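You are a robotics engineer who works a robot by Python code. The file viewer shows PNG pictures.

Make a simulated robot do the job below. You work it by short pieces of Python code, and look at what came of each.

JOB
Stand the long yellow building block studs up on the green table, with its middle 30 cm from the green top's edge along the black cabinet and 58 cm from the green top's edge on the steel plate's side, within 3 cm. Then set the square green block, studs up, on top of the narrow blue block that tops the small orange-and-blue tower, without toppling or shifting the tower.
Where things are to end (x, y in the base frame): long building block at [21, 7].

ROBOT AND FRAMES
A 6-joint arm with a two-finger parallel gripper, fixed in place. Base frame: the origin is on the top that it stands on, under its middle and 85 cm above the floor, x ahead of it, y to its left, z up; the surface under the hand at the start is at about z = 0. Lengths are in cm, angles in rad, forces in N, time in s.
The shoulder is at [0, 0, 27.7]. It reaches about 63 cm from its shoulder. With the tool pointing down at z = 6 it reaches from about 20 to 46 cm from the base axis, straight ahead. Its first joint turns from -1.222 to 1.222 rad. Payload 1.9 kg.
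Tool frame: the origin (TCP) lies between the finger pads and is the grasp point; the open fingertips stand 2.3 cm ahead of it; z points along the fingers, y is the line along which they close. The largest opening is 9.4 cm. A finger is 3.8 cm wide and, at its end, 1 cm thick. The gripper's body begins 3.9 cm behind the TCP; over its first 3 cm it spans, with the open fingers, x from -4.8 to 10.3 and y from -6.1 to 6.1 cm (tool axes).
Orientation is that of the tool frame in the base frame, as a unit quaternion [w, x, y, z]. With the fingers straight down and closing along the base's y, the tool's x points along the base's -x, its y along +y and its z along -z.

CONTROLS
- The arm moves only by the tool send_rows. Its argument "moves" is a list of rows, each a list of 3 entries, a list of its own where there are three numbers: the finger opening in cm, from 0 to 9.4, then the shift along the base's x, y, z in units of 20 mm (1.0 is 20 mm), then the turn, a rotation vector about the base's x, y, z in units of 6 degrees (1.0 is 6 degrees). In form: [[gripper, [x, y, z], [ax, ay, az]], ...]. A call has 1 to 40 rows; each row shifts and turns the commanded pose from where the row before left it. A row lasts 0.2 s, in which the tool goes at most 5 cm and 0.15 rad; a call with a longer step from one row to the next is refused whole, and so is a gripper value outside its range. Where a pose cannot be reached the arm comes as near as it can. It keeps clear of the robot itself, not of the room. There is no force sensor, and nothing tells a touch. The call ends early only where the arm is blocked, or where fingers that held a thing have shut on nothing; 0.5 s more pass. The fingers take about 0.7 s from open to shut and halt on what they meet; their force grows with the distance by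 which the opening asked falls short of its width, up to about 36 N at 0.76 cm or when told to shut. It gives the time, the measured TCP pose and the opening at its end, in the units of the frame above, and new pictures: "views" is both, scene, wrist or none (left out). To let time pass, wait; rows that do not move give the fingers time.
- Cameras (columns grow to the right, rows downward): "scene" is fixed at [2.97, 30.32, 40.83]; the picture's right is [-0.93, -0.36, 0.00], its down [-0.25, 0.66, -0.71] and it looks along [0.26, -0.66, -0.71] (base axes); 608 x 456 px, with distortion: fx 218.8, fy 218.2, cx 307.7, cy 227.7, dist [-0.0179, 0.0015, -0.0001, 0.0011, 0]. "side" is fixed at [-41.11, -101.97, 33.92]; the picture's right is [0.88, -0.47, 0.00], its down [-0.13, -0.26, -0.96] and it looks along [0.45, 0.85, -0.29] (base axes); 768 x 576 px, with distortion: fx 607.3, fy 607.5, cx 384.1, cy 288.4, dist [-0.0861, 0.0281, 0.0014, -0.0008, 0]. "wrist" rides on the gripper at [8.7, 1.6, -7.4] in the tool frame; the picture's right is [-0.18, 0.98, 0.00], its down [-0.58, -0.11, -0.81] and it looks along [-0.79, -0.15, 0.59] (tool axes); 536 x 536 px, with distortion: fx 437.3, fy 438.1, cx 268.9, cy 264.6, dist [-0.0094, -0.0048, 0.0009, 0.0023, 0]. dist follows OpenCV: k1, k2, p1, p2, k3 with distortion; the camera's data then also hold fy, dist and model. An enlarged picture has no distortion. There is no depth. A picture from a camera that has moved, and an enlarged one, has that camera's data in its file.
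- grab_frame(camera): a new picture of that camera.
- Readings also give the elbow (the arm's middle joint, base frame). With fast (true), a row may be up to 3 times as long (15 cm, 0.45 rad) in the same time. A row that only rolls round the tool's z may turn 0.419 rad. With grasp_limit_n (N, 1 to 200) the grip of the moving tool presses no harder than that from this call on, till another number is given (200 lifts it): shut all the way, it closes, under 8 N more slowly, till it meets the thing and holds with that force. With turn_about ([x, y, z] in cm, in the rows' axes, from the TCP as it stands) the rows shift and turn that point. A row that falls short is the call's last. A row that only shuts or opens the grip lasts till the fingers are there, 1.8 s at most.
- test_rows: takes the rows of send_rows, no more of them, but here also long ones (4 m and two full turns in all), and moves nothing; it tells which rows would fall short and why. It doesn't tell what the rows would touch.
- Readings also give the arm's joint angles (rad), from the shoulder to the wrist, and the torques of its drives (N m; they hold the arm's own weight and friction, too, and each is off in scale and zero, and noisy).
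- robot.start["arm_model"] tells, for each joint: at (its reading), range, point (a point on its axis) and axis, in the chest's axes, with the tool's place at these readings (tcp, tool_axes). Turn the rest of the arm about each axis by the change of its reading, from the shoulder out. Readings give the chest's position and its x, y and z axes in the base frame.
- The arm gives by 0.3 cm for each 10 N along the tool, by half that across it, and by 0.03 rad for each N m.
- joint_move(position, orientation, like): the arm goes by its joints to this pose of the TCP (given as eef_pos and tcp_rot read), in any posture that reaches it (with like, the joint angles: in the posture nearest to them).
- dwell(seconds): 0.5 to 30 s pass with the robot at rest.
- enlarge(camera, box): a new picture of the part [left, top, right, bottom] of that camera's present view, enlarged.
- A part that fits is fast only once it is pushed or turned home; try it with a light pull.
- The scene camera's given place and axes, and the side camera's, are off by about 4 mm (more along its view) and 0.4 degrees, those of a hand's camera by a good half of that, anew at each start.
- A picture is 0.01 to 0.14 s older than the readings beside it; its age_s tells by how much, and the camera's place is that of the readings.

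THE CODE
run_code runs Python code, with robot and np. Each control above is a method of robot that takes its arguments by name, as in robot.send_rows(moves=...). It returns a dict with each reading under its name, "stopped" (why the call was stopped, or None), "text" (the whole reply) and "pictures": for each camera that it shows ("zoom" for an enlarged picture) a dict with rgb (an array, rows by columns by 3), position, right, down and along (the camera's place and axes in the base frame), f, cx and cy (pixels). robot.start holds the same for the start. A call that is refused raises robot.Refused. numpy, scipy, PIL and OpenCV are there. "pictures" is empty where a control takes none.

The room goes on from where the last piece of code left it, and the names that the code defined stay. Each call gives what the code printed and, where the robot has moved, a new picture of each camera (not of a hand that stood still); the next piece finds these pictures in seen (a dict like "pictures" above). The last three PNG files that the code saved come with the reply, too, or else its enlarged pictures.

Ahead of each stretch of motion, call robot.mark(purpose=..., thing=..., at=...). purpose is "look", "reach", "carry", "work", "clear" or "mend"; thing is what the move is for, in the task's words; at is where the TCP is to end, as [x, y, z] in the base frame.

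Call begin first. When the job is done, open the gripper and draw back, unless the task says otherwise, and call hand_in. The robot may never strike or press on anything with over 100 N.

Request:
begin()

```text
The code runs in /workdir/runs/start0.
time: 0.0
eef_pos: [27.41, 13.8, 31.46]
tcp_rot: [0.001, -0.002, 1.0, 0.001]
grip_width: 9.39
joint angles: [-0.468, 0.323, 0.0, 1.529, -0.449, 1.534, 0.017]
joint torques: [0.53, -5.55, 0.41, -2.71, 0.02, 0.13, -0.16]
elbow: [9.17, 4.69, 51.41]
chest position: [0.0, -0.13, 27.85]
chest axes: [[1.0, 0.0, 0.0], [0.0, 1.0, 0.0], [0.0, 0.0, 1.0]]
at 0 s; pictures: scene, wrist, side
```

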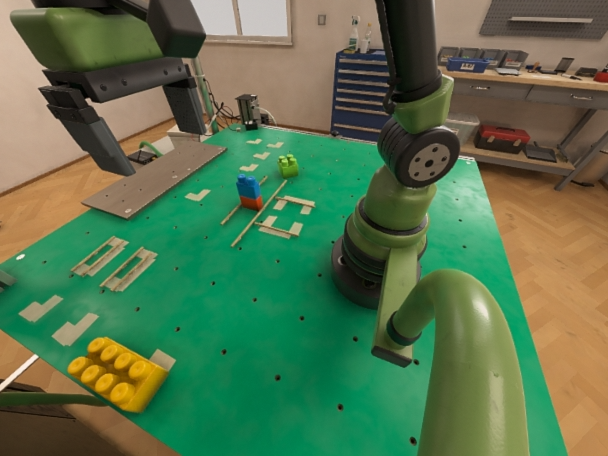

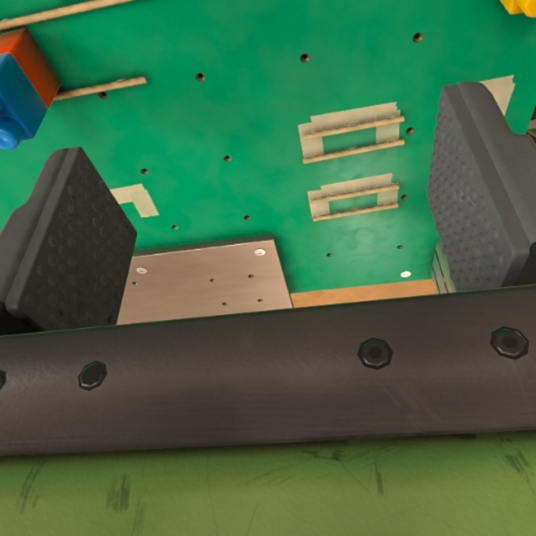

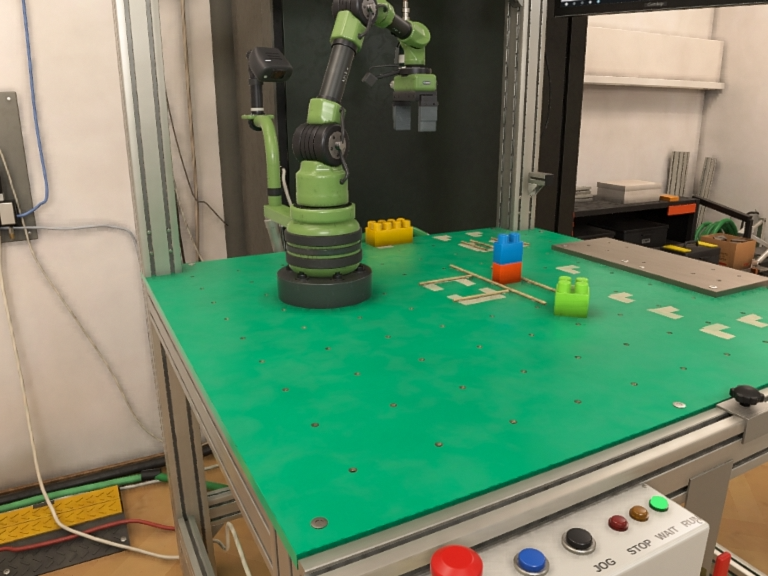

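```python
print(robot.start.keys())
print(robot.start['arm_model'])
for k,v in robot.start['pictures'].items():
    print(k,{a:b for a,b in v.items() if a!='rgb'})
from PIL import Image
Z={}
for n,c,b in [('y','scene',[55,320,185,430]),('t','scene',[220,140,320,220]),('ts','side',[470,215,610,325])]:
    r=robot.enlarge(camera=c,box=b); Z[n]=r['pictures']['zoom']; print(n,Z[n]['rgb'].shape,{a:b for a,b in Z[n].items() if a!='rgb'})
    Image.fromarray(Z[n]['rgb']).save(n+'.png')
```

```text
dict_keys(['stopped', 'text', 'time', 'eef_pos', 'tcp_rot', 'grip_width', 'joint angles', 'joint torques', 'elbow', 'chest position', 'chest axes', 'pictures', 'arm_model'])
{'at': [-0.46792, 0.32236, 0.0, 1.52804, -0.4489, 1.53484, 0.01763], 'range': [[-1.18682, 1.18682], [-1.46608, 2.05949], [0.0, 0.0], [0.03491, 2.56563], [-2.86234, 2.86234], [-2.86234, 2.86234], [-3.00197, 3.00197]], 'point': [[0.0, 0.0, -10.7], [0.0, 0.0, 0.0], [2.19, 1.1, 7.33], [9.35, 4.72, 23.66], [15.5, 7.83, 24.21], [27.31, 13.8, 20.41], [27.31, 13.8, 14.41]], 'axis': [[0.0, 0.0, -1.0], [-0.451, 0.8925, 0.0], [0.0, 0.0, 0.0], [-0.451, 0.8925, 0.0], [0.8578, 0.4334, -0.2761], [-0.0154, 0.8663, -0.4993], [0.0006, 0.0011, -1.0]], 'slides': [False, False, False, False, False, False, False], 'tcp': [27.32, 13.82, 3.71], 'tool_axes': [[-1.0, -0.0005, -0.0006], [-0.0005, 1.0, 0.0011], [0.0006, 0.0011, -1.0]]}
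scene {'position': array([ 2.97, 30.32, 40.83]), 'right': array([-0.9328, -0.3603,  0.    ]), 'down': array([-0.2541,  0.658 , -0.7089]), 'along': array([ 0.2554, -0.6613, -0.7053]), 'f': 218.8, 'cx': 307.7, 'cy': 227.7, 'fy': 218.2, 'dist': array([-0.0179,  0.0015, -0.0001,  0.0011,  0.    ]), 'model': 'radial', 'age_s': 0.035}
wrist {'position': array([18.62, 15.34, 38.7 ]), 'right': array([ 1.842e-01,  9.829e-01, -1.000e-04]), 'down': array([ 0.5815, -0.1089,  0.8062]), 'along': array([ 0.7924, -0.1486, -0.5916]), 'f': 437.3, 'cx': 268.9, 'cy': 264.6, 'fy': 438.1, 'dist': array([-0.0094, -0.0048,  0.0009,  0.0023,  0.    ]), 'model': 'radial', 'age_s': 0.048}
side {'position': array([ -41.11, -101.97,   33.92]), 'right': array([ 0.8846, -0.4664,  0.    ]), 'down': array([-0.1346, -0.2553, -0.9574]), 'along': array([ 0.4465,  0.8469, -0.2887]), 'f': 607.3, 'cx': 384.1, 'cy': 288.4, 'fy': 607.5, 'dist': array([-0.0861,  0.0281,  0.0014, -0.0008,  0.    ]), 'model': 'radial', 'age_s': 0.083}
y (454, 608, 3) {'position': array([ 2.97, 30.32, 40.83]), 'right': array([-0.9328, -0.3603,  0.    ]), 'down': array([-0.2541,  0.658 , -0.7089]), 'along': array([ 0.2554, -0.6613, -0.7053]), 'f': 848.5, 'cx': 1054.3, 'cy': -362.6, 'age_s': 0.035}
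t (454, 608, 3) {'position': array([ 2.97, 30.32, 40.83]), 'right': array([-0.9328, -0.3603,  0.    ]), 'down': array([-0.2541,  0.658 , -0.7089]), 'along': array([ 0.2554, -0.6613, -0.7053]), 'f': 1231.2, 'cx': 517.8, 'cy': 497.8, 'age_s': 0.035}
ts (576, 768, 3) {'position': array([ -41.11, -101.97,   33.92]), 'right': array([ 0.8846, -0.4664,  0.    ]), 'down': array([-0.1346, -0.2553, -0.9574]), 'along': array([ 0.4465,  0.8469, -0.2887]), 'f': 3139.2, 'cx': -430.8, 'cy': 385.1, 'age_s': 0.083}
at 0 s; pictures: y.png, t.png, ts.png
```

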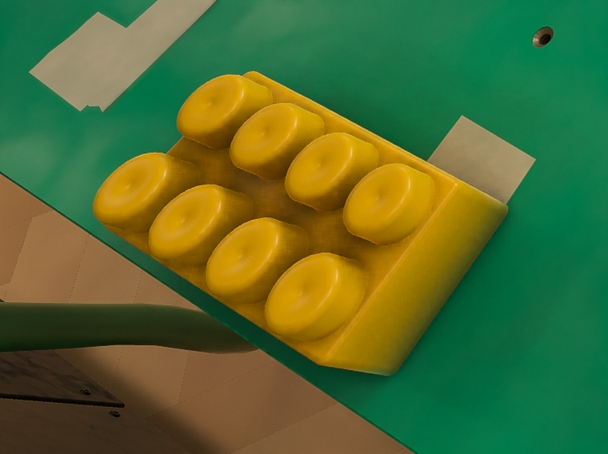

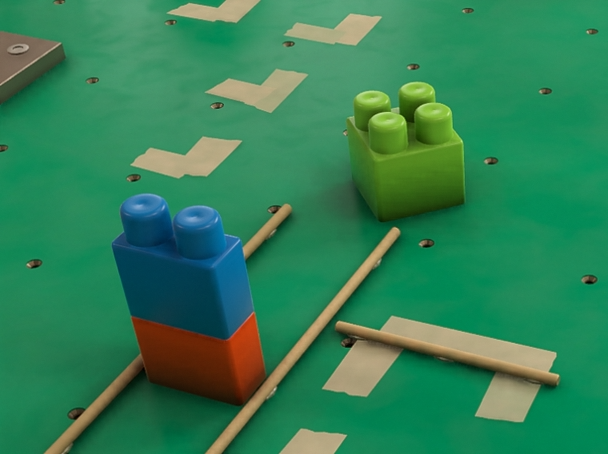

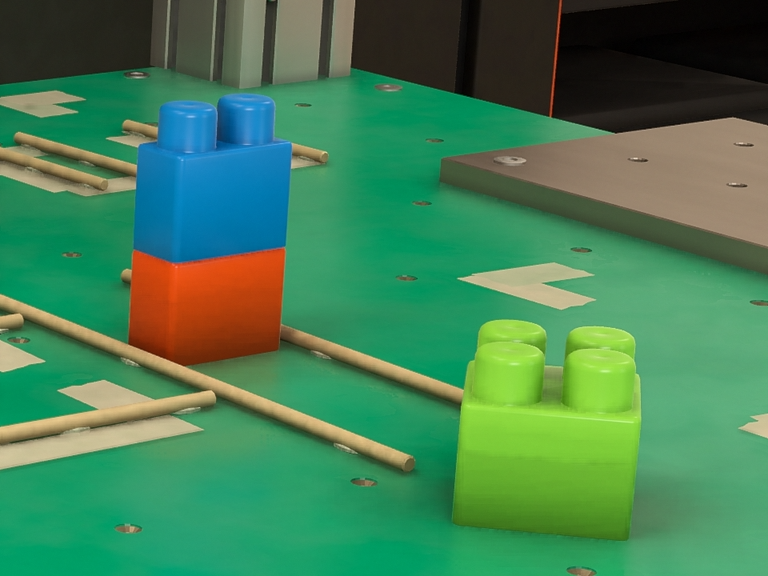

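```python
for n,c,b in [('ys','side',[345,200,435,268]),('t2','side',[470,222,550,292]),('g2','side',[535,265,610,322])]:
    r=robot.enlarge(camera=c,box=b); Z[n]=r['pictures']['zoom']; print(n,Z[n]['rgb'].shape,{a:b for a,b in Z[n].items() if a!='rgb'})
    Image.fromarray(Z[n]['rgb']).save(n+'.png')
import cv2
def ray(c,u,v):
    K=np.array([[c['f'],0,c['cx']],[0,c.get('fy',c['f']),c['cy']],[0,0,1]])
    d=c.get('dist',None)
    p=cv2.undistortPoints(np.array([[[u,v]]],float),K,None if d is None else np.array(d))[0,0]
    r=p[0]*np.array(c['right'])+p[1]*np.array(c['down'])+np.array(c['along'])
    return np.array(c['position']),r/np.linalg.norm(r)
def onz(c,u,v,z=0):
    o,r=ray(c,u,v); return o+r*(z-o[2])/r[2]
def proj(c,P):
    P=np.atleast_2d(P)-np.array(c['position'])
    Q=np.stack([P@c['right'],P@c['down'],P@c['along']],1)
    K=np.array([[c['f'],0,c['cx']],[0,c.get('fy',c['f']),c['cy']],[0,0,1]])
    d=c.get('dist',None)
    return cv2.projectPoints(Q,np.zeros(3),np.zeros(3),K,None if d is None else np.array(d))[0][:,0]
def tri(*obs):
    A=np.zeros((3,3));b=np.zeros(3);L=[]
    for c,u,v in obs:
        o,r=ray(c,u,v);M=np.eye(3)-np.outer(r,r);A+=M;b+=M@o;L.append((o,M))
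    p=np.linalg.solve(A,b)
    return p.round(2),[round(float(np.linalg.norm(M@(p-o))),2) for o,M in L]
np.set_printoptions(precision=3,suppress=True)
print('blue studs',tri((Z['t'],143,206),(Z['ts'],246,98)),tri((Z['t'],197,218),(Z['ts'],187,105)))
for p in [(148,380),(243,405),(266,376),(380,221),(465,204),(352,177)]: print(p,onz(Z['t'],*p))
for p in [(172,366),(279,350),(128,345),(453,522),(629,540)]: print(p,onz(Z['ts'],*p))
for p in [(390,376),(508,207)]: print(p,onz(Z['y'],*p))
```

```text
ys (576, 768, 3) {'position': array([ -41.11, -101.97,   33.92]), 'right': array([ 0.8846, -0.4664,  0.    ]), 'down': array([-0.1346, -0.2553, -0.9574]), 'along': array([ 0.4465,  0.8469, -0.2887]), 'f': 5127.6, 'cx': 334.0, 'cy': 748.3, 'age_s': 0.083}
t2 (576, 768, 3) {'position': array([ -41.11, -101.97,   33.92]), 'right': array([ 0.8846, -0.4664,  0.    ]), 'down': array([-0.1346, -0.2553, -0.9574]), 'along': array([ 0.4465,  0.8469, -0.2887]), 'f': 4954.6, 'cx': -649.8, 'cy': 546.8, 'age_s': 0.083}
g2 (576, 768, 3) {'position': array([ -41.11, -101.97,   33.92]), 'right': array([ 0.8846, -0.4664,  0.    ]), 'down': array([-0.1346, -0.2553, -0.9574]), 'along': array([ 0.4465,  0.8469, -0.2887]), 'f': 6058.7, 'cx': -1514.9, 'cy': 237.8, 'age_s': 0.083}
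blue studs (array([36.87, -9.8 , 10.07]), [0.3, 0.3]) (array([34.02, -9.84, 10.07]), [0.29, 0.29])
(148, 380) [38.831 -9.137  0.   ]
(243, 405) [33.207 -9.17   0.   ]
(266, 376) [ 33.267 -11.637   0.   ]
(380, 221) [ 34.152 -27.187   0.   ]
(465, 204) [ 30.085 -30.823   0.   ]
(352, 177) [ 38.046 -31.187   0.   ]
(172, 366) [ 32.897 -10.97    0.   ]
(279, 350) [ 37.959 -11.153   0.   ]
(128, 345) [33.201 -7.85   0.   ]
(453, 522) [ 29.684 -29.659   0.   ]
(629, 540) [ 33.456 -33.629   0.   ]
(390, 376) [26.575 36.296  0.   ]
(508, 207) [26.662 30.748  0.   ]
at 0 s; pictures: ys.png, t2.png, g2.png
```

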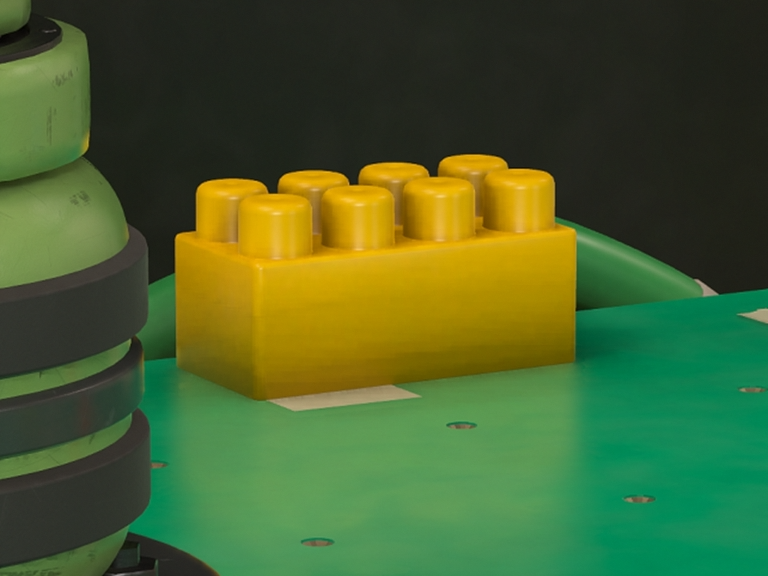

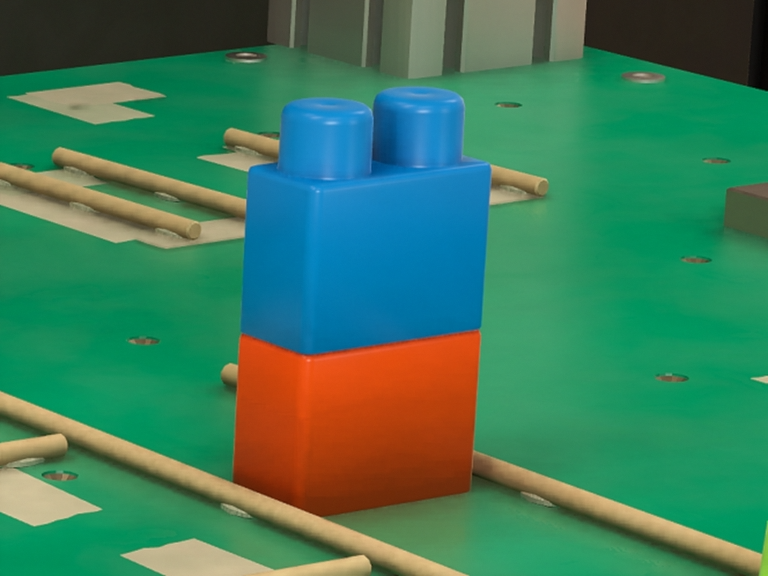

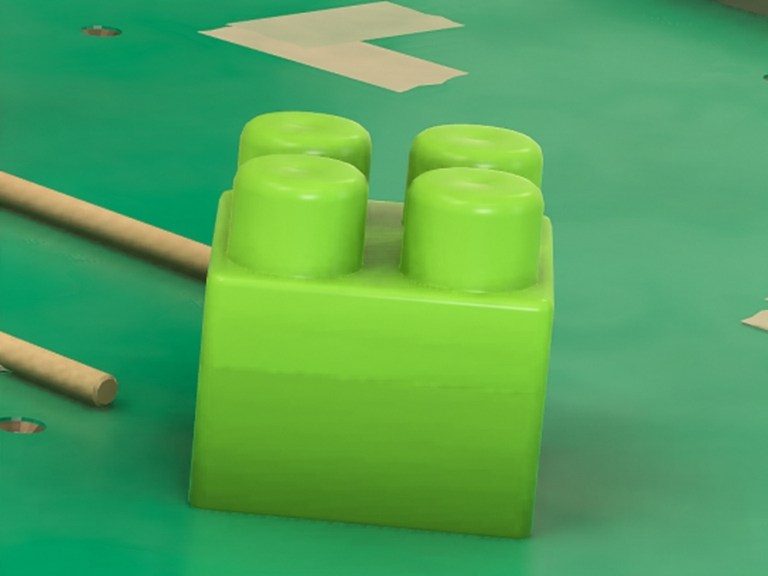

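```python
G=[tri((Z['t'],*a),(Z['g2'],*b)) for a,b in [((372,98),(476,137)),((417,89),(473,182)),((387,120),(305,124)),((433,110),(301,169))]]
print(G, np.mean([g[0] for g in G],0))
Y=[tri((Z['y'],*a),(Z['ys'],*b)) for a,b in [((208,105),(519,175)),((260,135),(439,184)),((316,167),(357,192)),((378,200),(275,201)),((128,187),(472,160)),((183,221),(393,168)),((240,258),(313,177)),((302,296),(231,186))]]
for y in Y: print(y)
print(np.mean([g[0] for g in Y],0))
print('yellow corners',tri((Z['y'],458,182),(Z['ys'],259,264)),tri((Z['y'],508,207),(Z['ys'],259,401)),tri((Z['y'],252,71),(Z['ys'],576,228)),tri((Z['y'],322,364),(Z['ys'],176,235)),tri((Z['y'],390,376),(Z['ys'],177,366)))
S=robot.start['pictures']['scene']; D=robot.start['pictures']['side']; W=robot.start['pictures']['wrist']
print('edge', onz(Z['y'],0,173),onz(Z['y'],415,453))
print('far edge', onz(S,0,264),onz(S,88,208), onz(W,292,293),onz(W,432,279))
for n,c,b in [('t3','scene',[225,168,277,216]),('g3','scene',[264,148,312,184]),('w','wrist',[0,10,160,170])]:
    r=robot.enlarge(camera=c,box=b); Z[n]=r['pictures']['zoom']
    Image.fromarray(Z[n]['rgb']).save(n+'.png')
```

```text
[(array([ 35.35, -30.03,   6.06]), [0.34, 0.34]), (array([ 33.32, -31.99,   6.05]), [0.35, 0.35]), (array([ 33.42, -28.01,   6.03]), [0.33, 0.33]), (array([ 31.41, -30.03,   6.03]), [0.35, 0.35])] [ 33.375 -30.015   6.043]
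(array([36.26, 32.32,  5.64]), [0.22, 0.22])
(array([33.48, 32.32,  5.6 ]), [0.22, 0.22])
(array([30.64, 32.3 ,  5.58]), [0.19, 0.19])
(array([27.77, 32.22,  5.52]), [0.12, 0.12])
(array([36.19, 35.14,  5.65]), [0.21, 0.21])
(array([33.38, 35.12,  5.62]), [0.19, 0.19])
(array([30.59, 35.13,  5.55]), [0.16, 0.16])
(array([27.74, 35.1 ,  5.5 ]), [0.12, 0.12])
[32.006 33.706  5.582]
yellow corners (array([26.54, 30.82,  4.  ]), [0.15, 0.15]) (array([26.54, 30.8 , -0.13]), [0.18, 0.18]) (array([37.41, 30.9 ,  4.1 ]), [0.16, 0.16]) (array([26.52, 36.35,  3.9 ]), [0.15, 0.15]) (array([26.52, 36.36, -0.18]), [0.14, 0.14])
edge [47.387 37.465  0.   ] [23.992 37.465  0.   ]
far edge [80.574 29.244  0.   ] [81.757  7.841  0.   ] [78.877  7.895  0.   ] [78.873 29.99   0.   ]
at 0 s; pictures: t3.png, g3.png, w.png
```

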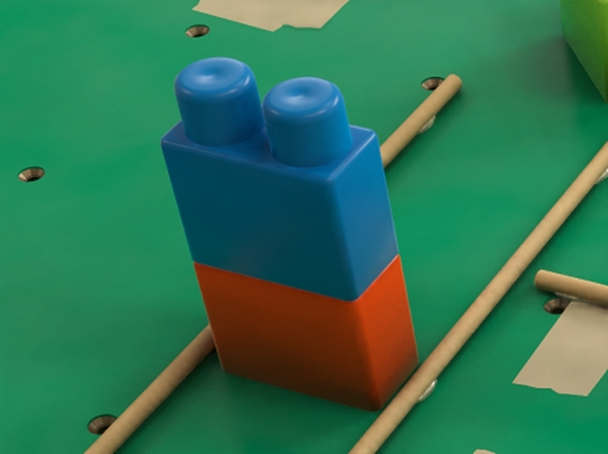

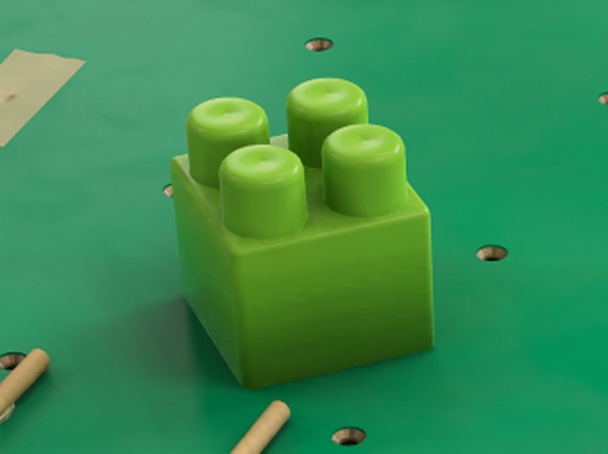

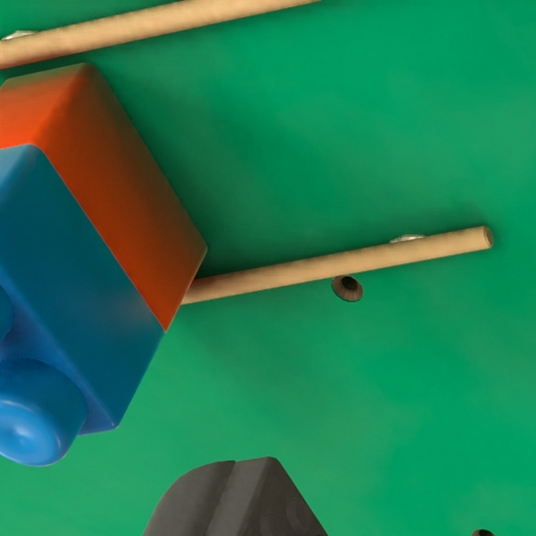

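```python
from scipy.spatial.transform import Rotation as Rot, Slerp
xs=np.arange(60,0,-0.1); ys=np.arange(45,-45,-0.1)
XX,YY=np.meshgrid(xs,ys,indexing='ij')
uv=proj(S,np.stack([XX.ravel(),YY.ravel(),0*XX.ravel()],1)).reshape(*XX.shape,2).astype(np.float32)
top=cv2.remap(S['rgb'],uv[...,0],uv[...,1],cv2.INTER_LINEAR)
px=lambda x,y:(int((45-y)*10),int((60-x)*10))
cv2.rectangle(top,px(21-5.6,7-2.8),px(21+5.6,7+2.8),(255,255,0),1)
Image.fromarray(top).save('top.png')
print('cabinet foot',onz(Z['y'],120,405,-85),onz(Z['y'],0,355,-85))
p0=np.array(robot.start['eef_pos'])
def seg(a,b,g,rv=(0,0,0)): return [g,list((np.array(b)-np.array(a))/2),list(rv)]
for gx in (32,31,30):
    P=[p0,[gx,33.6,12],[gx,33.6,3.2],[gx-1,32,9],[gx-11,7,9],[gx-11,7,3.2],[gx-11,7,16]]
    print(gx,robot.test_rows(moves=[seg(a,b,9.4) for a,b in zip(P[:-1],P[1:])])['text'])
```

```text
cabinet foot [101.332  61.221 -85.   ] [118.647  63.385 -85.   ]
32 would fall short: row 2 (row 2: the arm is stretched; short by 3.3 cm and 0.0 rad; another posture of the arm reaches the last pose)
31 every row is in reach
30 every row is in reach
at 0 s; pictures: scene, wrist, side, top.png
```

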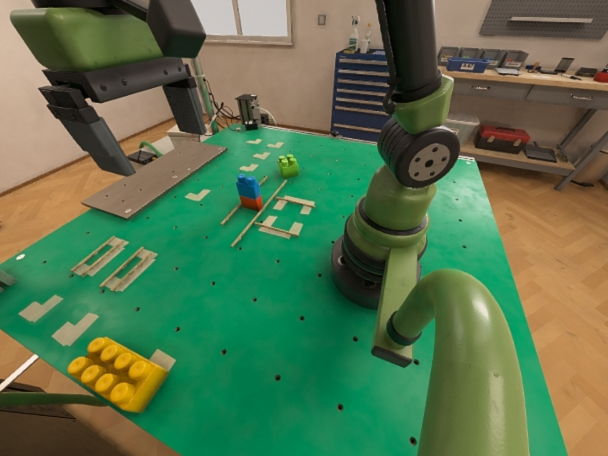

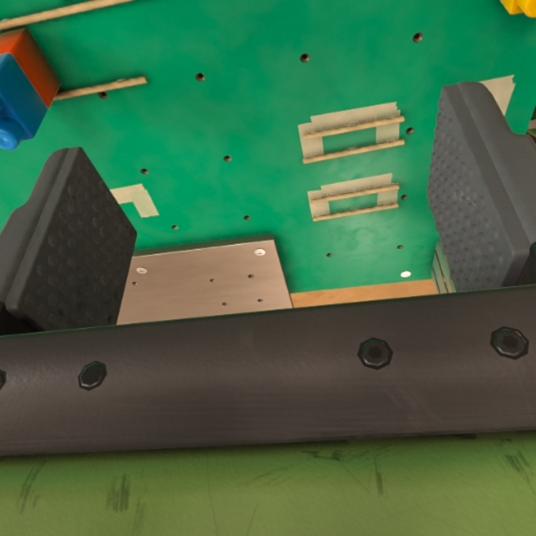

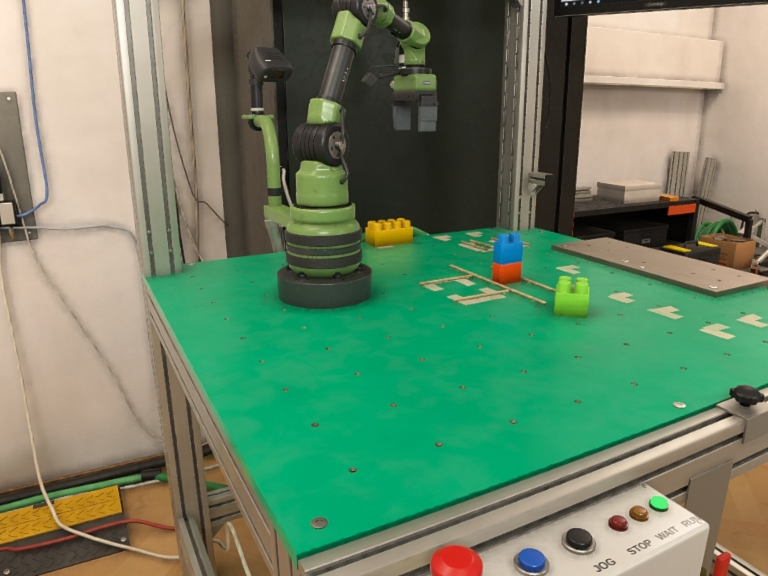

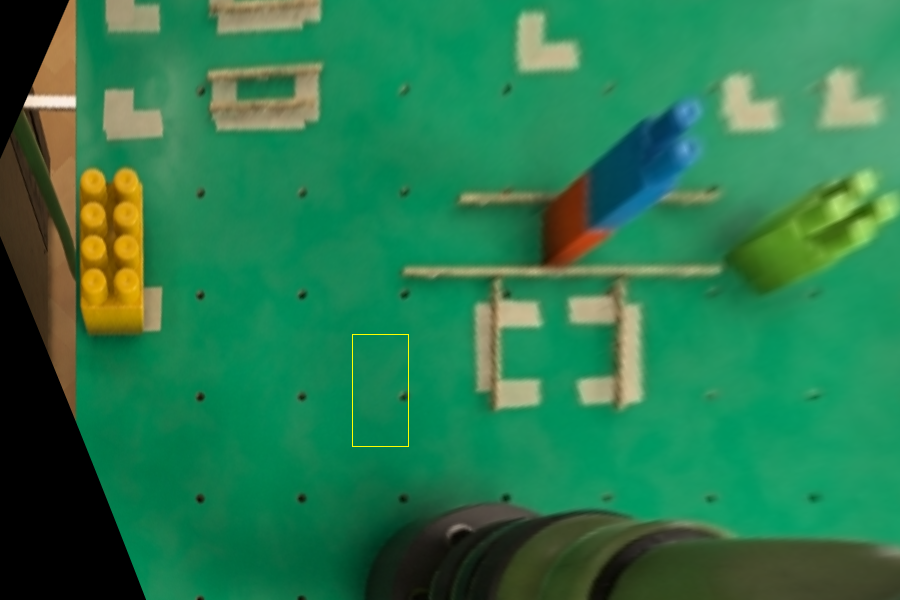

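```python
for n,c,b in [('h','side',[340,20,470,140]),('b','side',[250,150,410,320])]:
    r=robot.enlarge(camera=c,box=b); Z[n]=r['pictures']['zoom']
    Image.fromarray(Z[n]['rgb']).save(n+'.png')
print(proj(Z['h'],[W['position'],p0,p0+[-10.3,0,6],p0+[-13,0,9]]))
print(proj(Z['b'],[[0,0,0],[0,0,10],[0,0,20],np.array([0,0,10])+8*D['right']]))
```

```text
[[242.515 307.105]
 [428.511 475.414]
 [227.859 335.195]
 [171.412 260.978]]
[[367.907 485.703]
 [362.744 310.982]
 [357.308 126.982]
 [509.098 310.982]]
at 0 s; pictures: h.png, b.png
```

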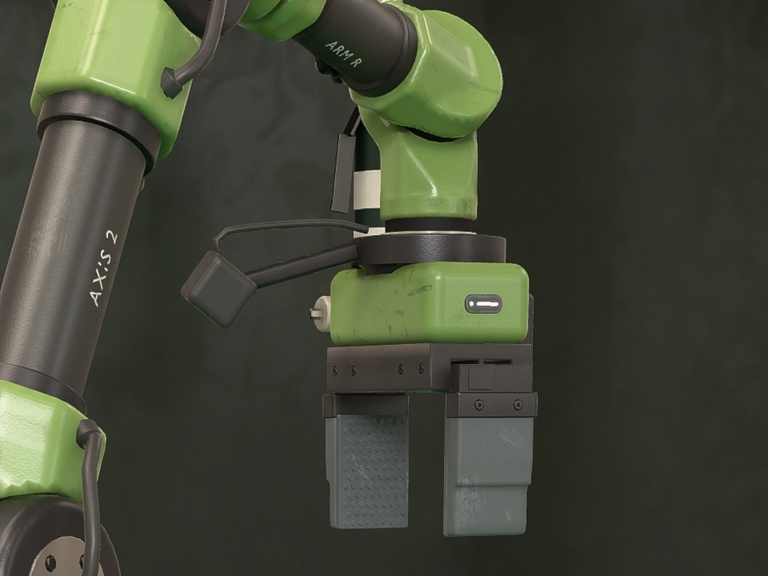

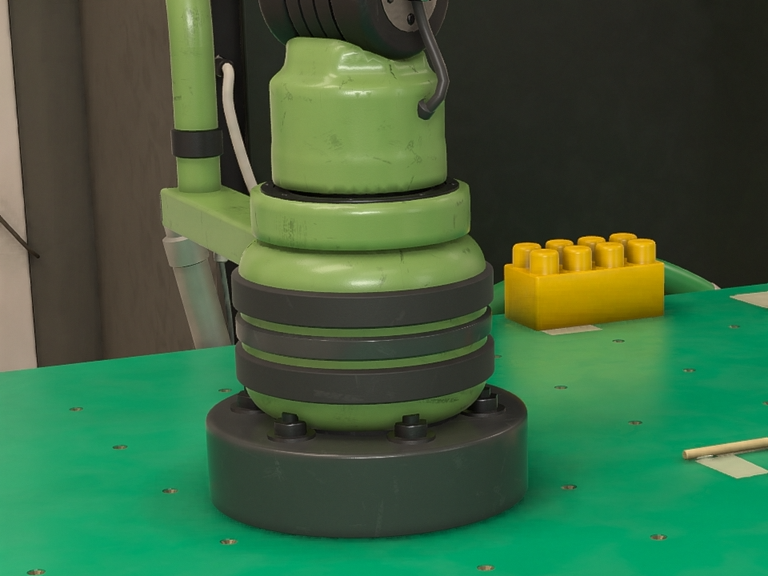

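```python
print('bracket',onz(S,373,343,15),onz(S,390,250,15))
from scipy.interpolate import BSpline
Rdown=Rot.from_matrix(np.diag([-1.,1,-1]))
def q2R(q): return Rot.from_quat([q[1],q[2],q[3],q[0]])
def Ryaw(d): return Rot.from_euler('z',d,degrees=True)*Rdown
st={'p':np.array([27.35,13.8,31.43]),'R':Rdown,'g':9.4}
def ease(t,a=0.3):
    tt=np.linspace(0,1,1001); v=np.minimum(1,np.minimum(tt,1-tt)/a); v=np.sin(v*np.pi/2); s=np.cumsum(v); s=(s-s[0])/(s[-1]-s[0]); return np.interp(t,tt,s)
def path(ctrl,n,R=None,g=None,start=None,rspan=(0,1)):
    s0=start or st
    C=np.array([s0['p']]+[np.array(c,float) for c in ctrl]); k=min(2,len(C)-1)
    kn=np.r_[[0]*k,np.linspace(0,1,len(C)-k+1),[1]*k]
    P=BSpline(kn,C,k)(np.linspace(0,1,800)); L=np.r_[0,np.cumsum(np.linalg.norm(np.diff(P,axis=0),axis=1))]
    R=s0['R'] if R is None else R; g=s0['g'] if g is None else g
    rv=(R*s0['R'].inv()).as_rotvec(); out=[]
    for i in range(1,n+1):
        s=ease(i/n); p=np.array([np.interp(s*L[-1],L,P[:,j]) for j in range(3)])
        sr=ease(np.clip((i/n-rspan[0])/(rspan[1]-rspan[0]),0,1))
        out.append({'p':p,'R':Rot.from_rotvec(rv*sr)*s0['R'],'g':g})
    return out
def rows(ps):
    a=st; out=[]
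    for b in ps:
        out.append([float(b['g']),[float(x) for x in (b['p']-a['p'])/2],[float(x) for x in np.degrees((b['R']*a['R'].inv()).as_rotvec())/6]]); a=b
    return out
LOG=[]
def go(ps,**kw):
    m=rows(ps); t=robot.test_rows(moves=m)['text']
    if 'every row is in reach' not in t: print('NOT MOVED',t); return None
    r=robot.send_rows(moves=m,**kw); st.update(ps[-1]); LOG.append((dict(st),r))
    print('cmd',st['p'],'| stopped',r['stopped'],'| t',r['time'],r['eef_pos'],r['tcp_rot'],r['grip_width'],r['joint angles'],r['joint torques'])
    return r
robot.mark(purpose='reach',thing='long yellow building block',at=[30.8,33.6,3.3])
r=go(path([[30.8,33.6,20],[30.8,33.6,10.5]],11))
```

```text
bracket [-0.833 20.306 15.   ] [-1.081  6.093 15.   ]
cmd [30.8 33.6 10.5] | stopped None | t 3.0 [30.72, 33.64, 10.45] [0.001, -0.002, 1.0, 0.001] 9.39 [-0.831, 1.326, 0.0, 0.583, -0.421, 1.461, 0.408] [0.74, -8.81, 0.47, -2.88, -0.08, 0.19, -0.18]
at 3 s; pictures: scene, wrist, side
```

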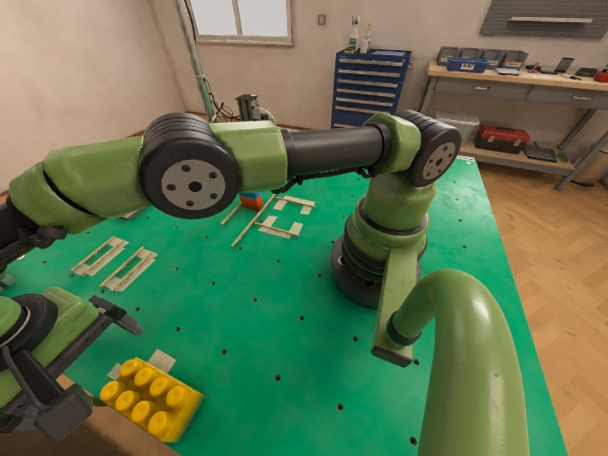

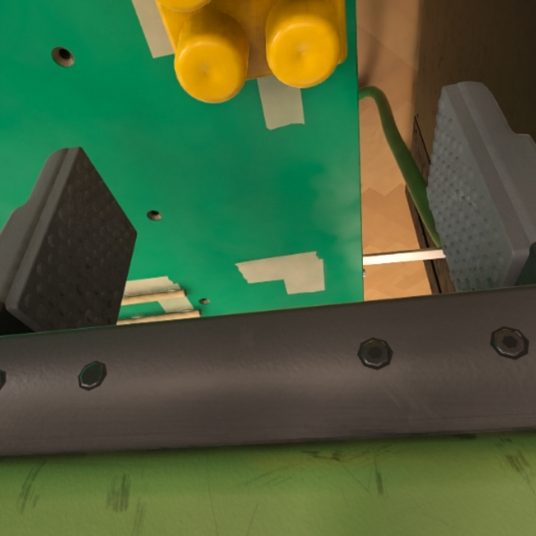

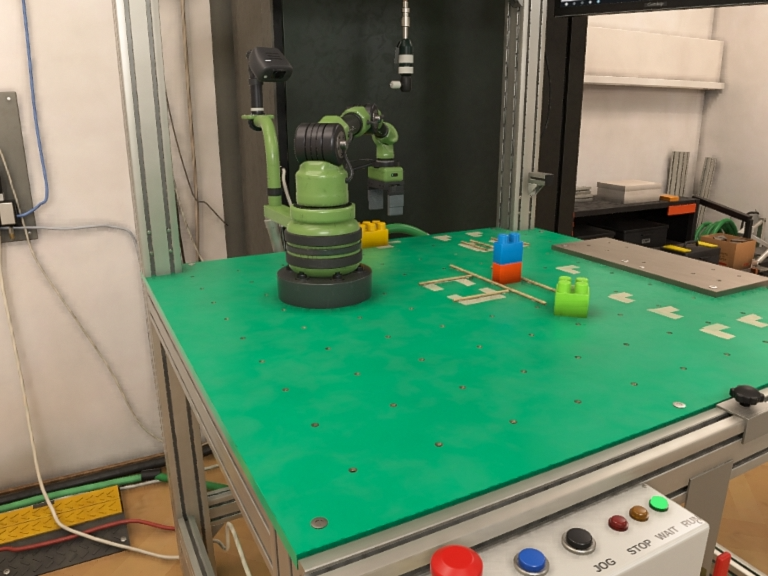

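```python
W1=seen['wrist']; S1=seen['scene']; D1=seen['side']
def zoom(n,c,b):
    r=robot.enlarge(camera=c,box=b); Z[n]=r['pictures']['zoom']; Image.fromarray(Z[n]['rgb']).save(n+'.png'); return Z[n]
zoom('y2','scene',[85,340,215,450]); zoom('ys2','side',[335,185,435,260]); zoom('tool','side',[340,0,480,130])
print(onz(W1,207,73,5.7),onz(W1,304,55,5.7))
```

```text
[28.547 32.045  5.7  ] [28.539 34.917  5.7  ]
at 3 s; pictures: y2.png, ys2.png, tool.png
```

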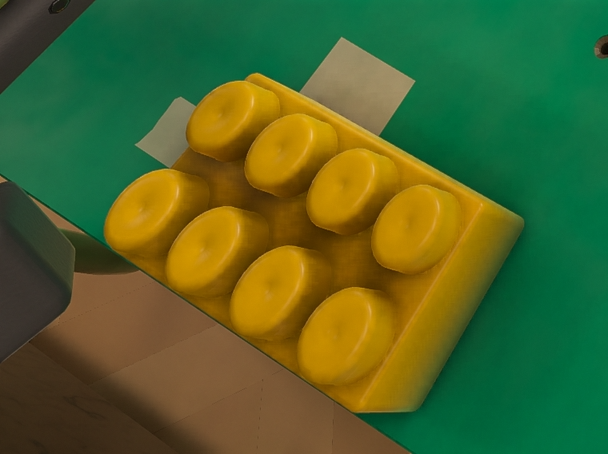

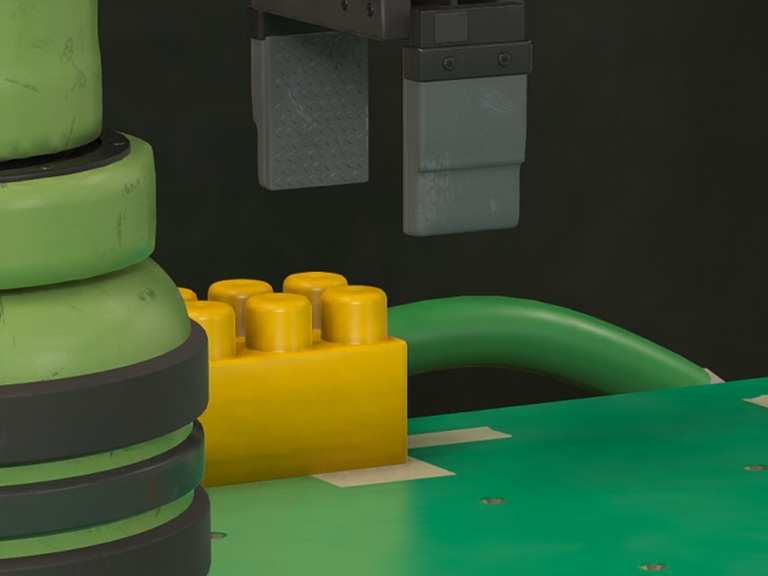

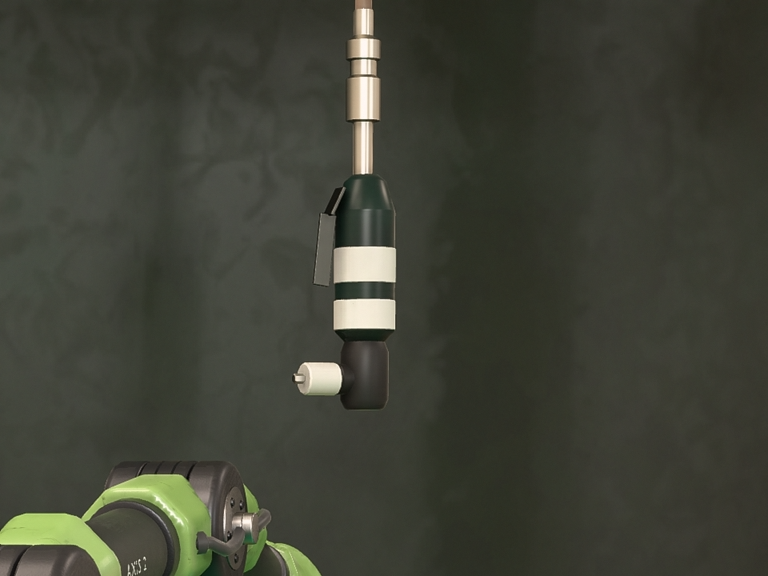

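```python
Y2=np.array([onz(Z['y2'],*p,5.55) for p in [(218,118),(277,152),(338,187),(405,228),(140,210),(203,248),(267,292),(337,336)]])
print(Y2,Y2.mean(0))
print(tri((Z['y2'],218,118),(Z['ys2'],354,291),(W1,207,73)),tri((Z['y2'],140,210),(Z['ys2'],315,277),(W1,304,55)))
print('tool',ray(Z['h'],310,314)[1],ray(Z['tool'],294,378)[1])
ps=path([[24.3,33.55,9.5],[24.3,33.55,3.3]],8)
for p in ps: print(p['p'])
print(robot.test_rows(moves=rows(ps))['text'])
```

```text
[[29.309 32.62   5.55 ]
 [26.475 32.604  5.55 ]
 [23.686 32.585  5.55 ]
 [20.721 32.617  5.55 ]
 [29.332 35.435  5.55 ]
 [26.452 35.382  5.55 ]
 [23.555 35.427  5.55 ]
 [20.643 35.403  5.55 ]] [25.021 34.009  5.55 ]
(array([28.81, 32.3 ,  5.71]), [0.43, 0.14, 0.36]) (array([28.85, 35.14,  5.67]), [0.4, 0.1, 0.34])
tool [0.474 0.88  0.034] [0.474 0.88  0.034]
[30.26  33.596 10.406]
[28.896 33.585 10.05 ]
[27.335 33.573  9.345]
[25.993 33.563  8.274]
[25.023 33.556  6.857]
[24.483 33.551  5.233]
[24.313 33.55   3.84 ]
[24.3  33.55  3.3 ]
every row is in reach
at 3 s; pictures: scene, wrist, side
```

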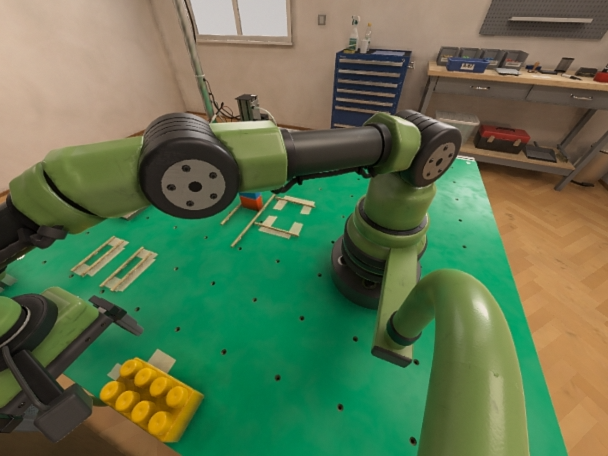

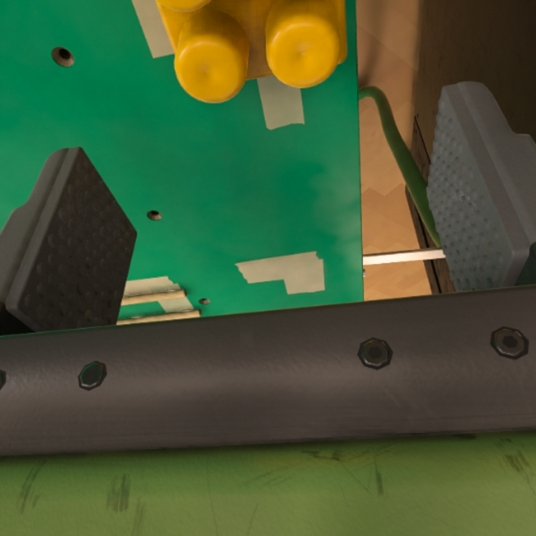

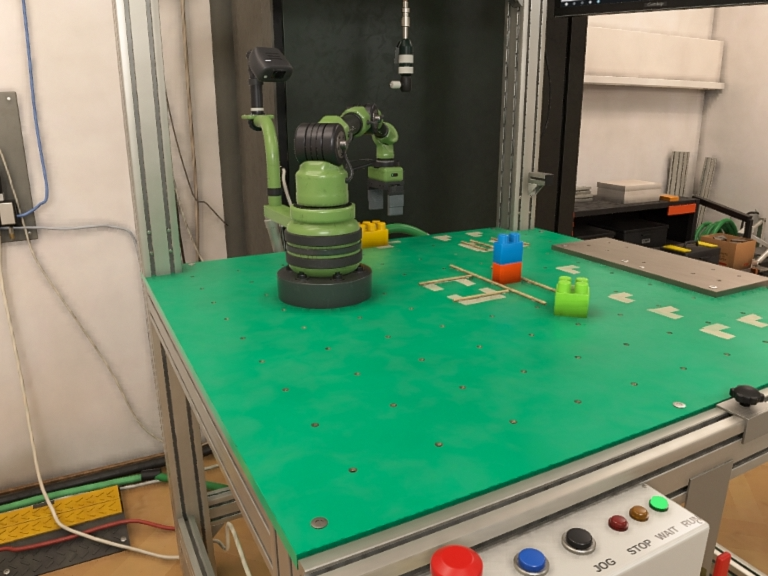

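```python
robot.mark(purpose='reach',thing='long yellow building block',at=[24.5,33.55,3.2])
r=go(path([[24.5,33.55,9.5],[24.5,33.55,3.2]],8))
```

```text
cmd [24.5  33.55  3.2 ] | stopped None | t 5.0 [24.55, 33.49, 3.13] [0.001, -0.002, 1.0, 0.0] 9.39 [-0.941, 1.292, 0.0, 1.065, -0.241, 0.915, 0.698] [0.54, -8.27, 0.46, -2.4, 0.0, 0.18, -0.19]
at 5 s; pictures: scene, wrist, side
```

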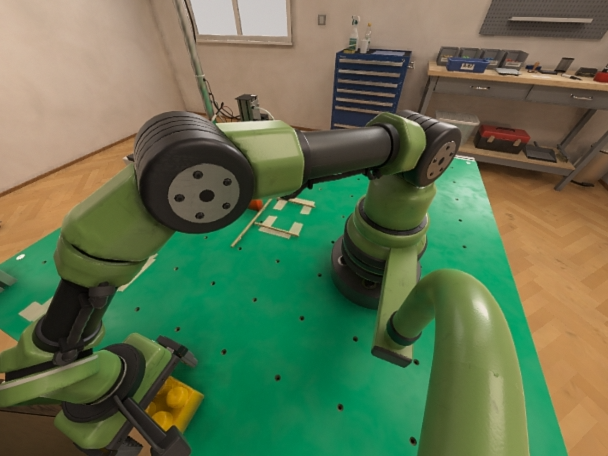

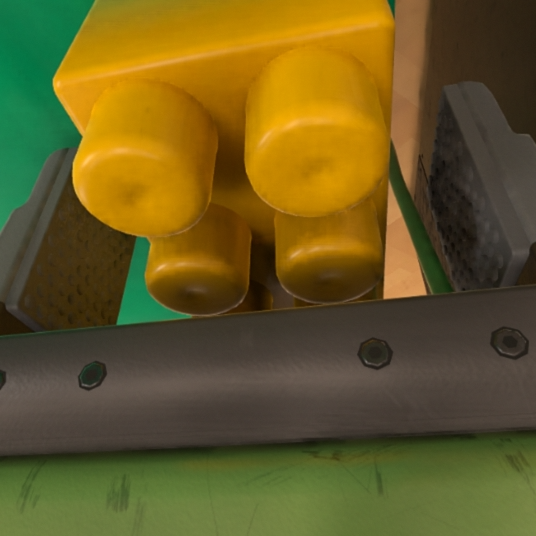

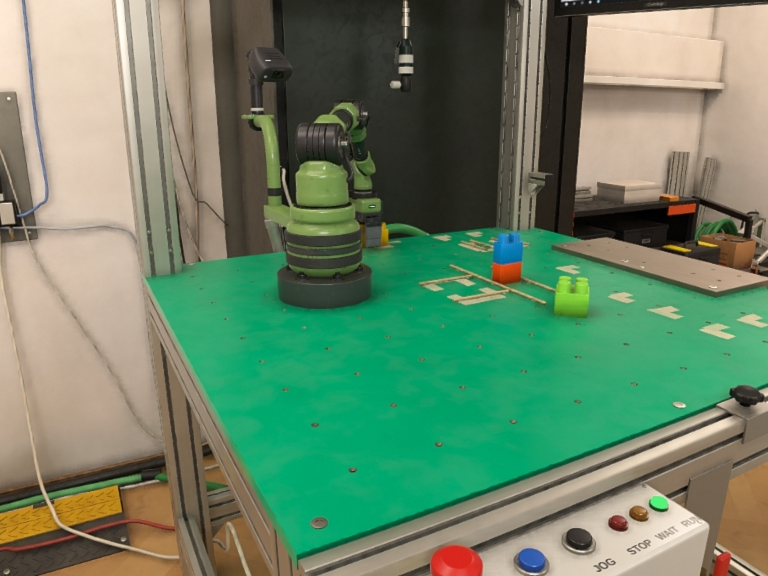

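```python
W2=seen['wrist']
for z in (5.5,5.7,5.9): print(z,[onz(W2,*p,z) for p in [(137,195),(318,172),(196,291),(330,279)]])
r=go([dict(st,g=0.0)],grasp_limit_n=18)
```

```text
5.5 [array([20.332, 32.015,  5.5  ]), array([20.393, 34.95 ,  5.5  ]), array([23.257, 32.051,  5.5  ]), array([23.334, 34.915,  5.5  ])]
5.7 [array([20.153, 32.134,  5.7  ]), array([20.212, 34.954,  5.7  ]), array([22.964, 32.169,  5.7  ]), array([23.038, 34.921,  5.7  ])]
5.9 [array([19.974, 32.253,  5.9  ]), array([20.031, 34.958,  5.9  ]), array([22.67 , 32.286,  5.9  ]), array([22.741, 34.926,  5.9  ])]
cmd [24.5  33.55  3.2 ] | stopped None | t 7.0 [24.56, 33.48, 3.12] [0.001, -0.002, 1.0, 0.0] 5.53 [-0.941, 1.293, 0.0, 1.063, -0.241, 0.915, 0.698] [0.36, -8.53, 0.4, -2.26, 0.03, 0.12, -0.12]
at 7 s; pictures: scene, wrist, side
```

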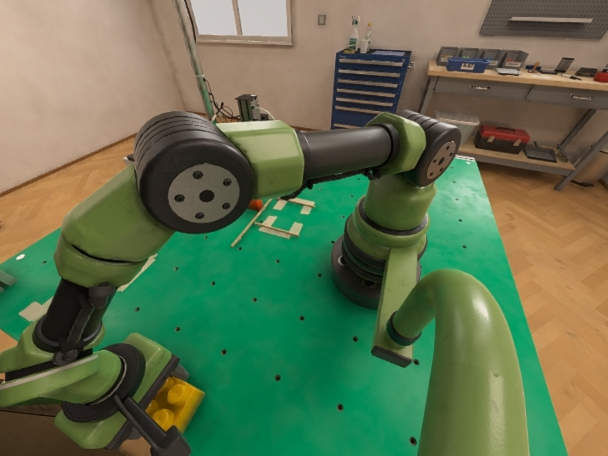

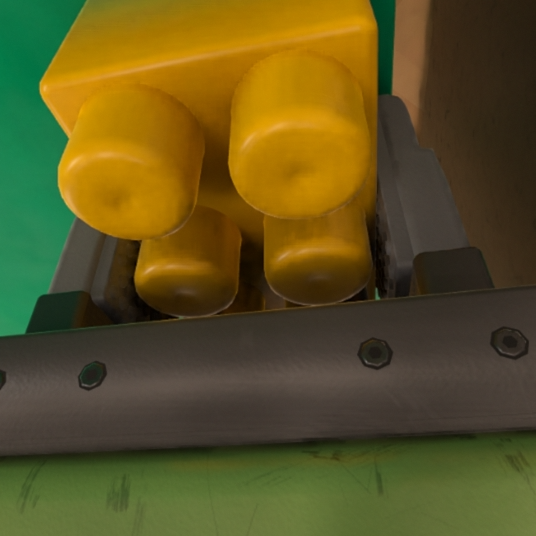

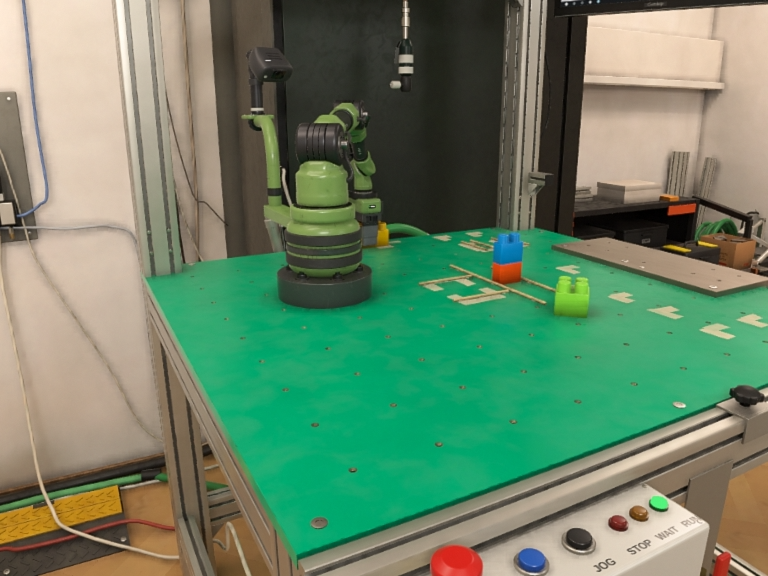

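```python
W3=seen['wrist']
robot.mark(purpose='carry',thing='long yellow building block',at=[21.1,7.1,3.2])
r=go(path([[24.5,33.55,8],[22.8,20,8.5],[21.1,7.1,8],[21.1,7.1,3.2]],17))
```

```text
cmd [21.1  7.1  3.2] | stopped None | t 10.9 [21.14, 7.13, 3.15] [0.001, -0.002, 1.0, 0.0] 5.53 [-0.323, 0.97, 0.0, 2.309, 0.038, -0.161, 0.365] [-0.01, -6.04, 0.46, 0.46, -0.08, 0.2, -0.12]
at 11 s; pictures: scene, wrist, side
```

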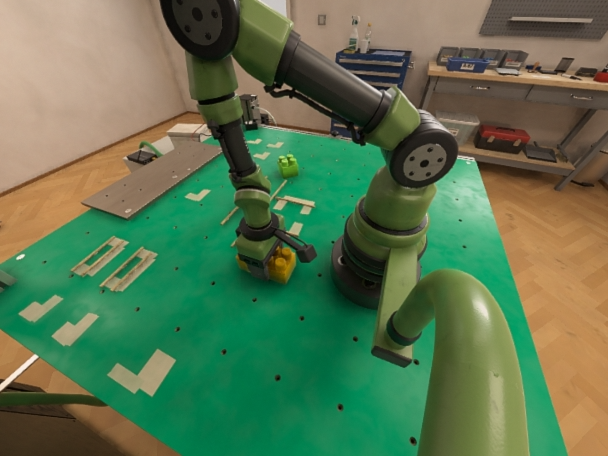

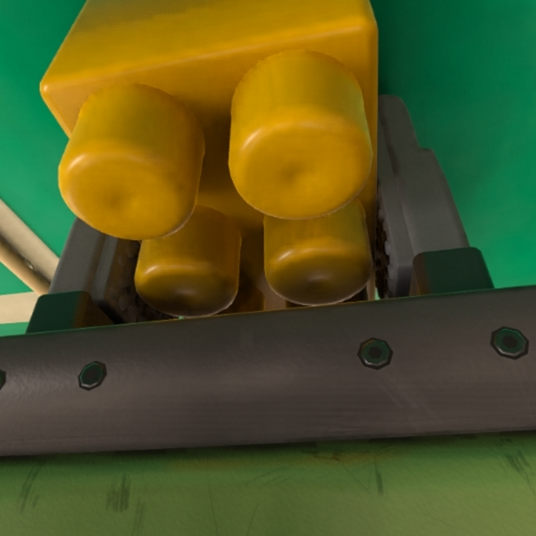

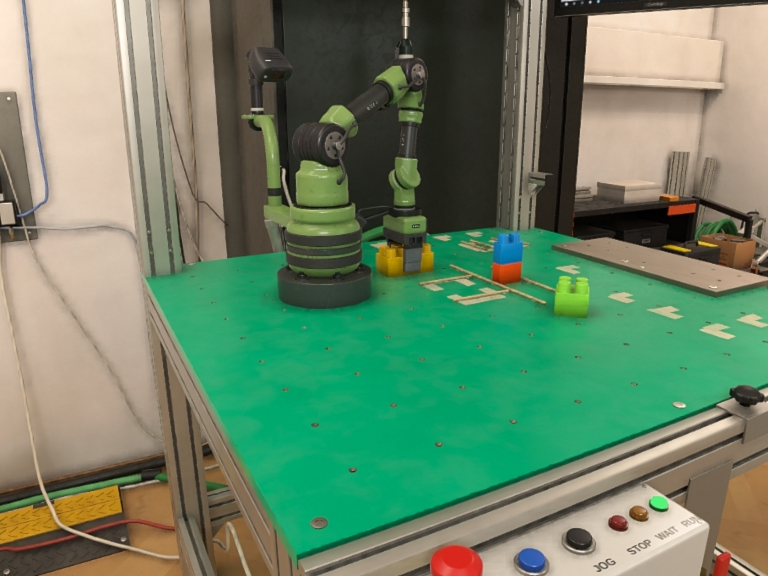

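```python
robot.mark(purpose='clear',thing='long yellow building block',at=[25.5,-6.5,16.5])
ps=[dict(st,g=9.4)]
ps+=path([[21.1,7.1,9],[21.3,6.5,15.5],[25.5,-6.5,16.5]],11,R=Ryaw(-12),start=ps[0],rspan=(0.4,1))
for p in ps: print(p['p'])
r=go(ps)
```

```text
[21.1  7.1  3.2]
[21.1    7.099  3.867]
[21.105  7.085  5.704]
[21.124  7.027  8.304]
[21.17   6.89  11.121]
[21.47   5.969 13.644]
[22.249  3.559 14.861]
[23.092  0.953 15.543]
[23.948 -1.697 15.994]
[24.741 -4.15  16.29 ]
[25.3   -5.881 16.45 ]
[25.5 -6.5 16.5]
cmd [25.5 -6.5 16.5] | stopped None | t 14.0 [25.52, -6.44, 16.54] [0.0, 0.104, 0.995, 0.003] 9.41 [0.253, 0.475, 0.0, 2.14, -0.143, 0.611, -0.209] [0.49, -5.74, 0.47, -1.58, -0.09, 0.06, -0.1]
at 14 s; pictures: scene, wrist, side
```

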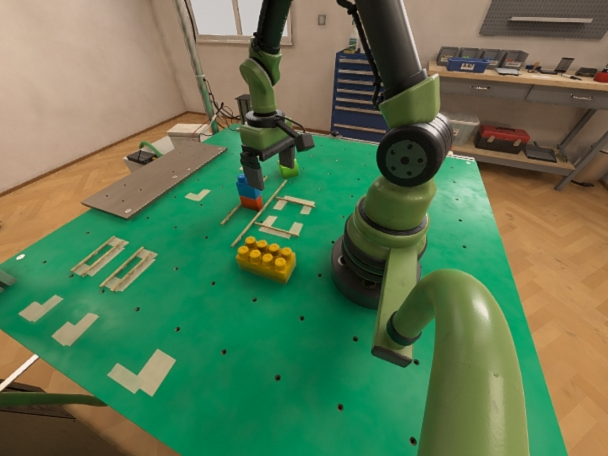

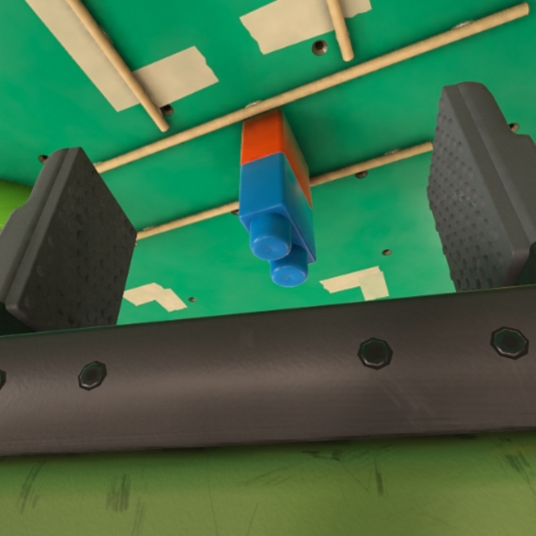

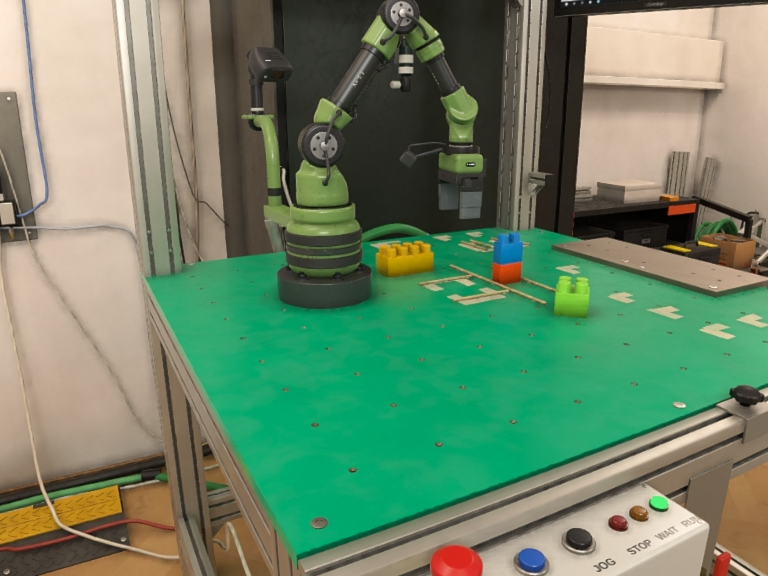

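```python
W4=seen['wrist']
zoom('wt','wrist',[180,100,380,300]); zoom('y3','scene',[225,228,305,292]); zoom('ys3','side',[362,225,450,291])
for q in ([33.3,-30.2,3.2],[33.6,-30.5,3.2]):
    ps=path([[q[0],q[1],16],q],12,R=Ryaw(-45)); print(robot.test_rows(moves=rows(ps))['text'])
```

```text
every row is in reach
every row is in reach
at 14 s; pictures: scene, wrist, side, wt.png, y3.png, ys3.png
```

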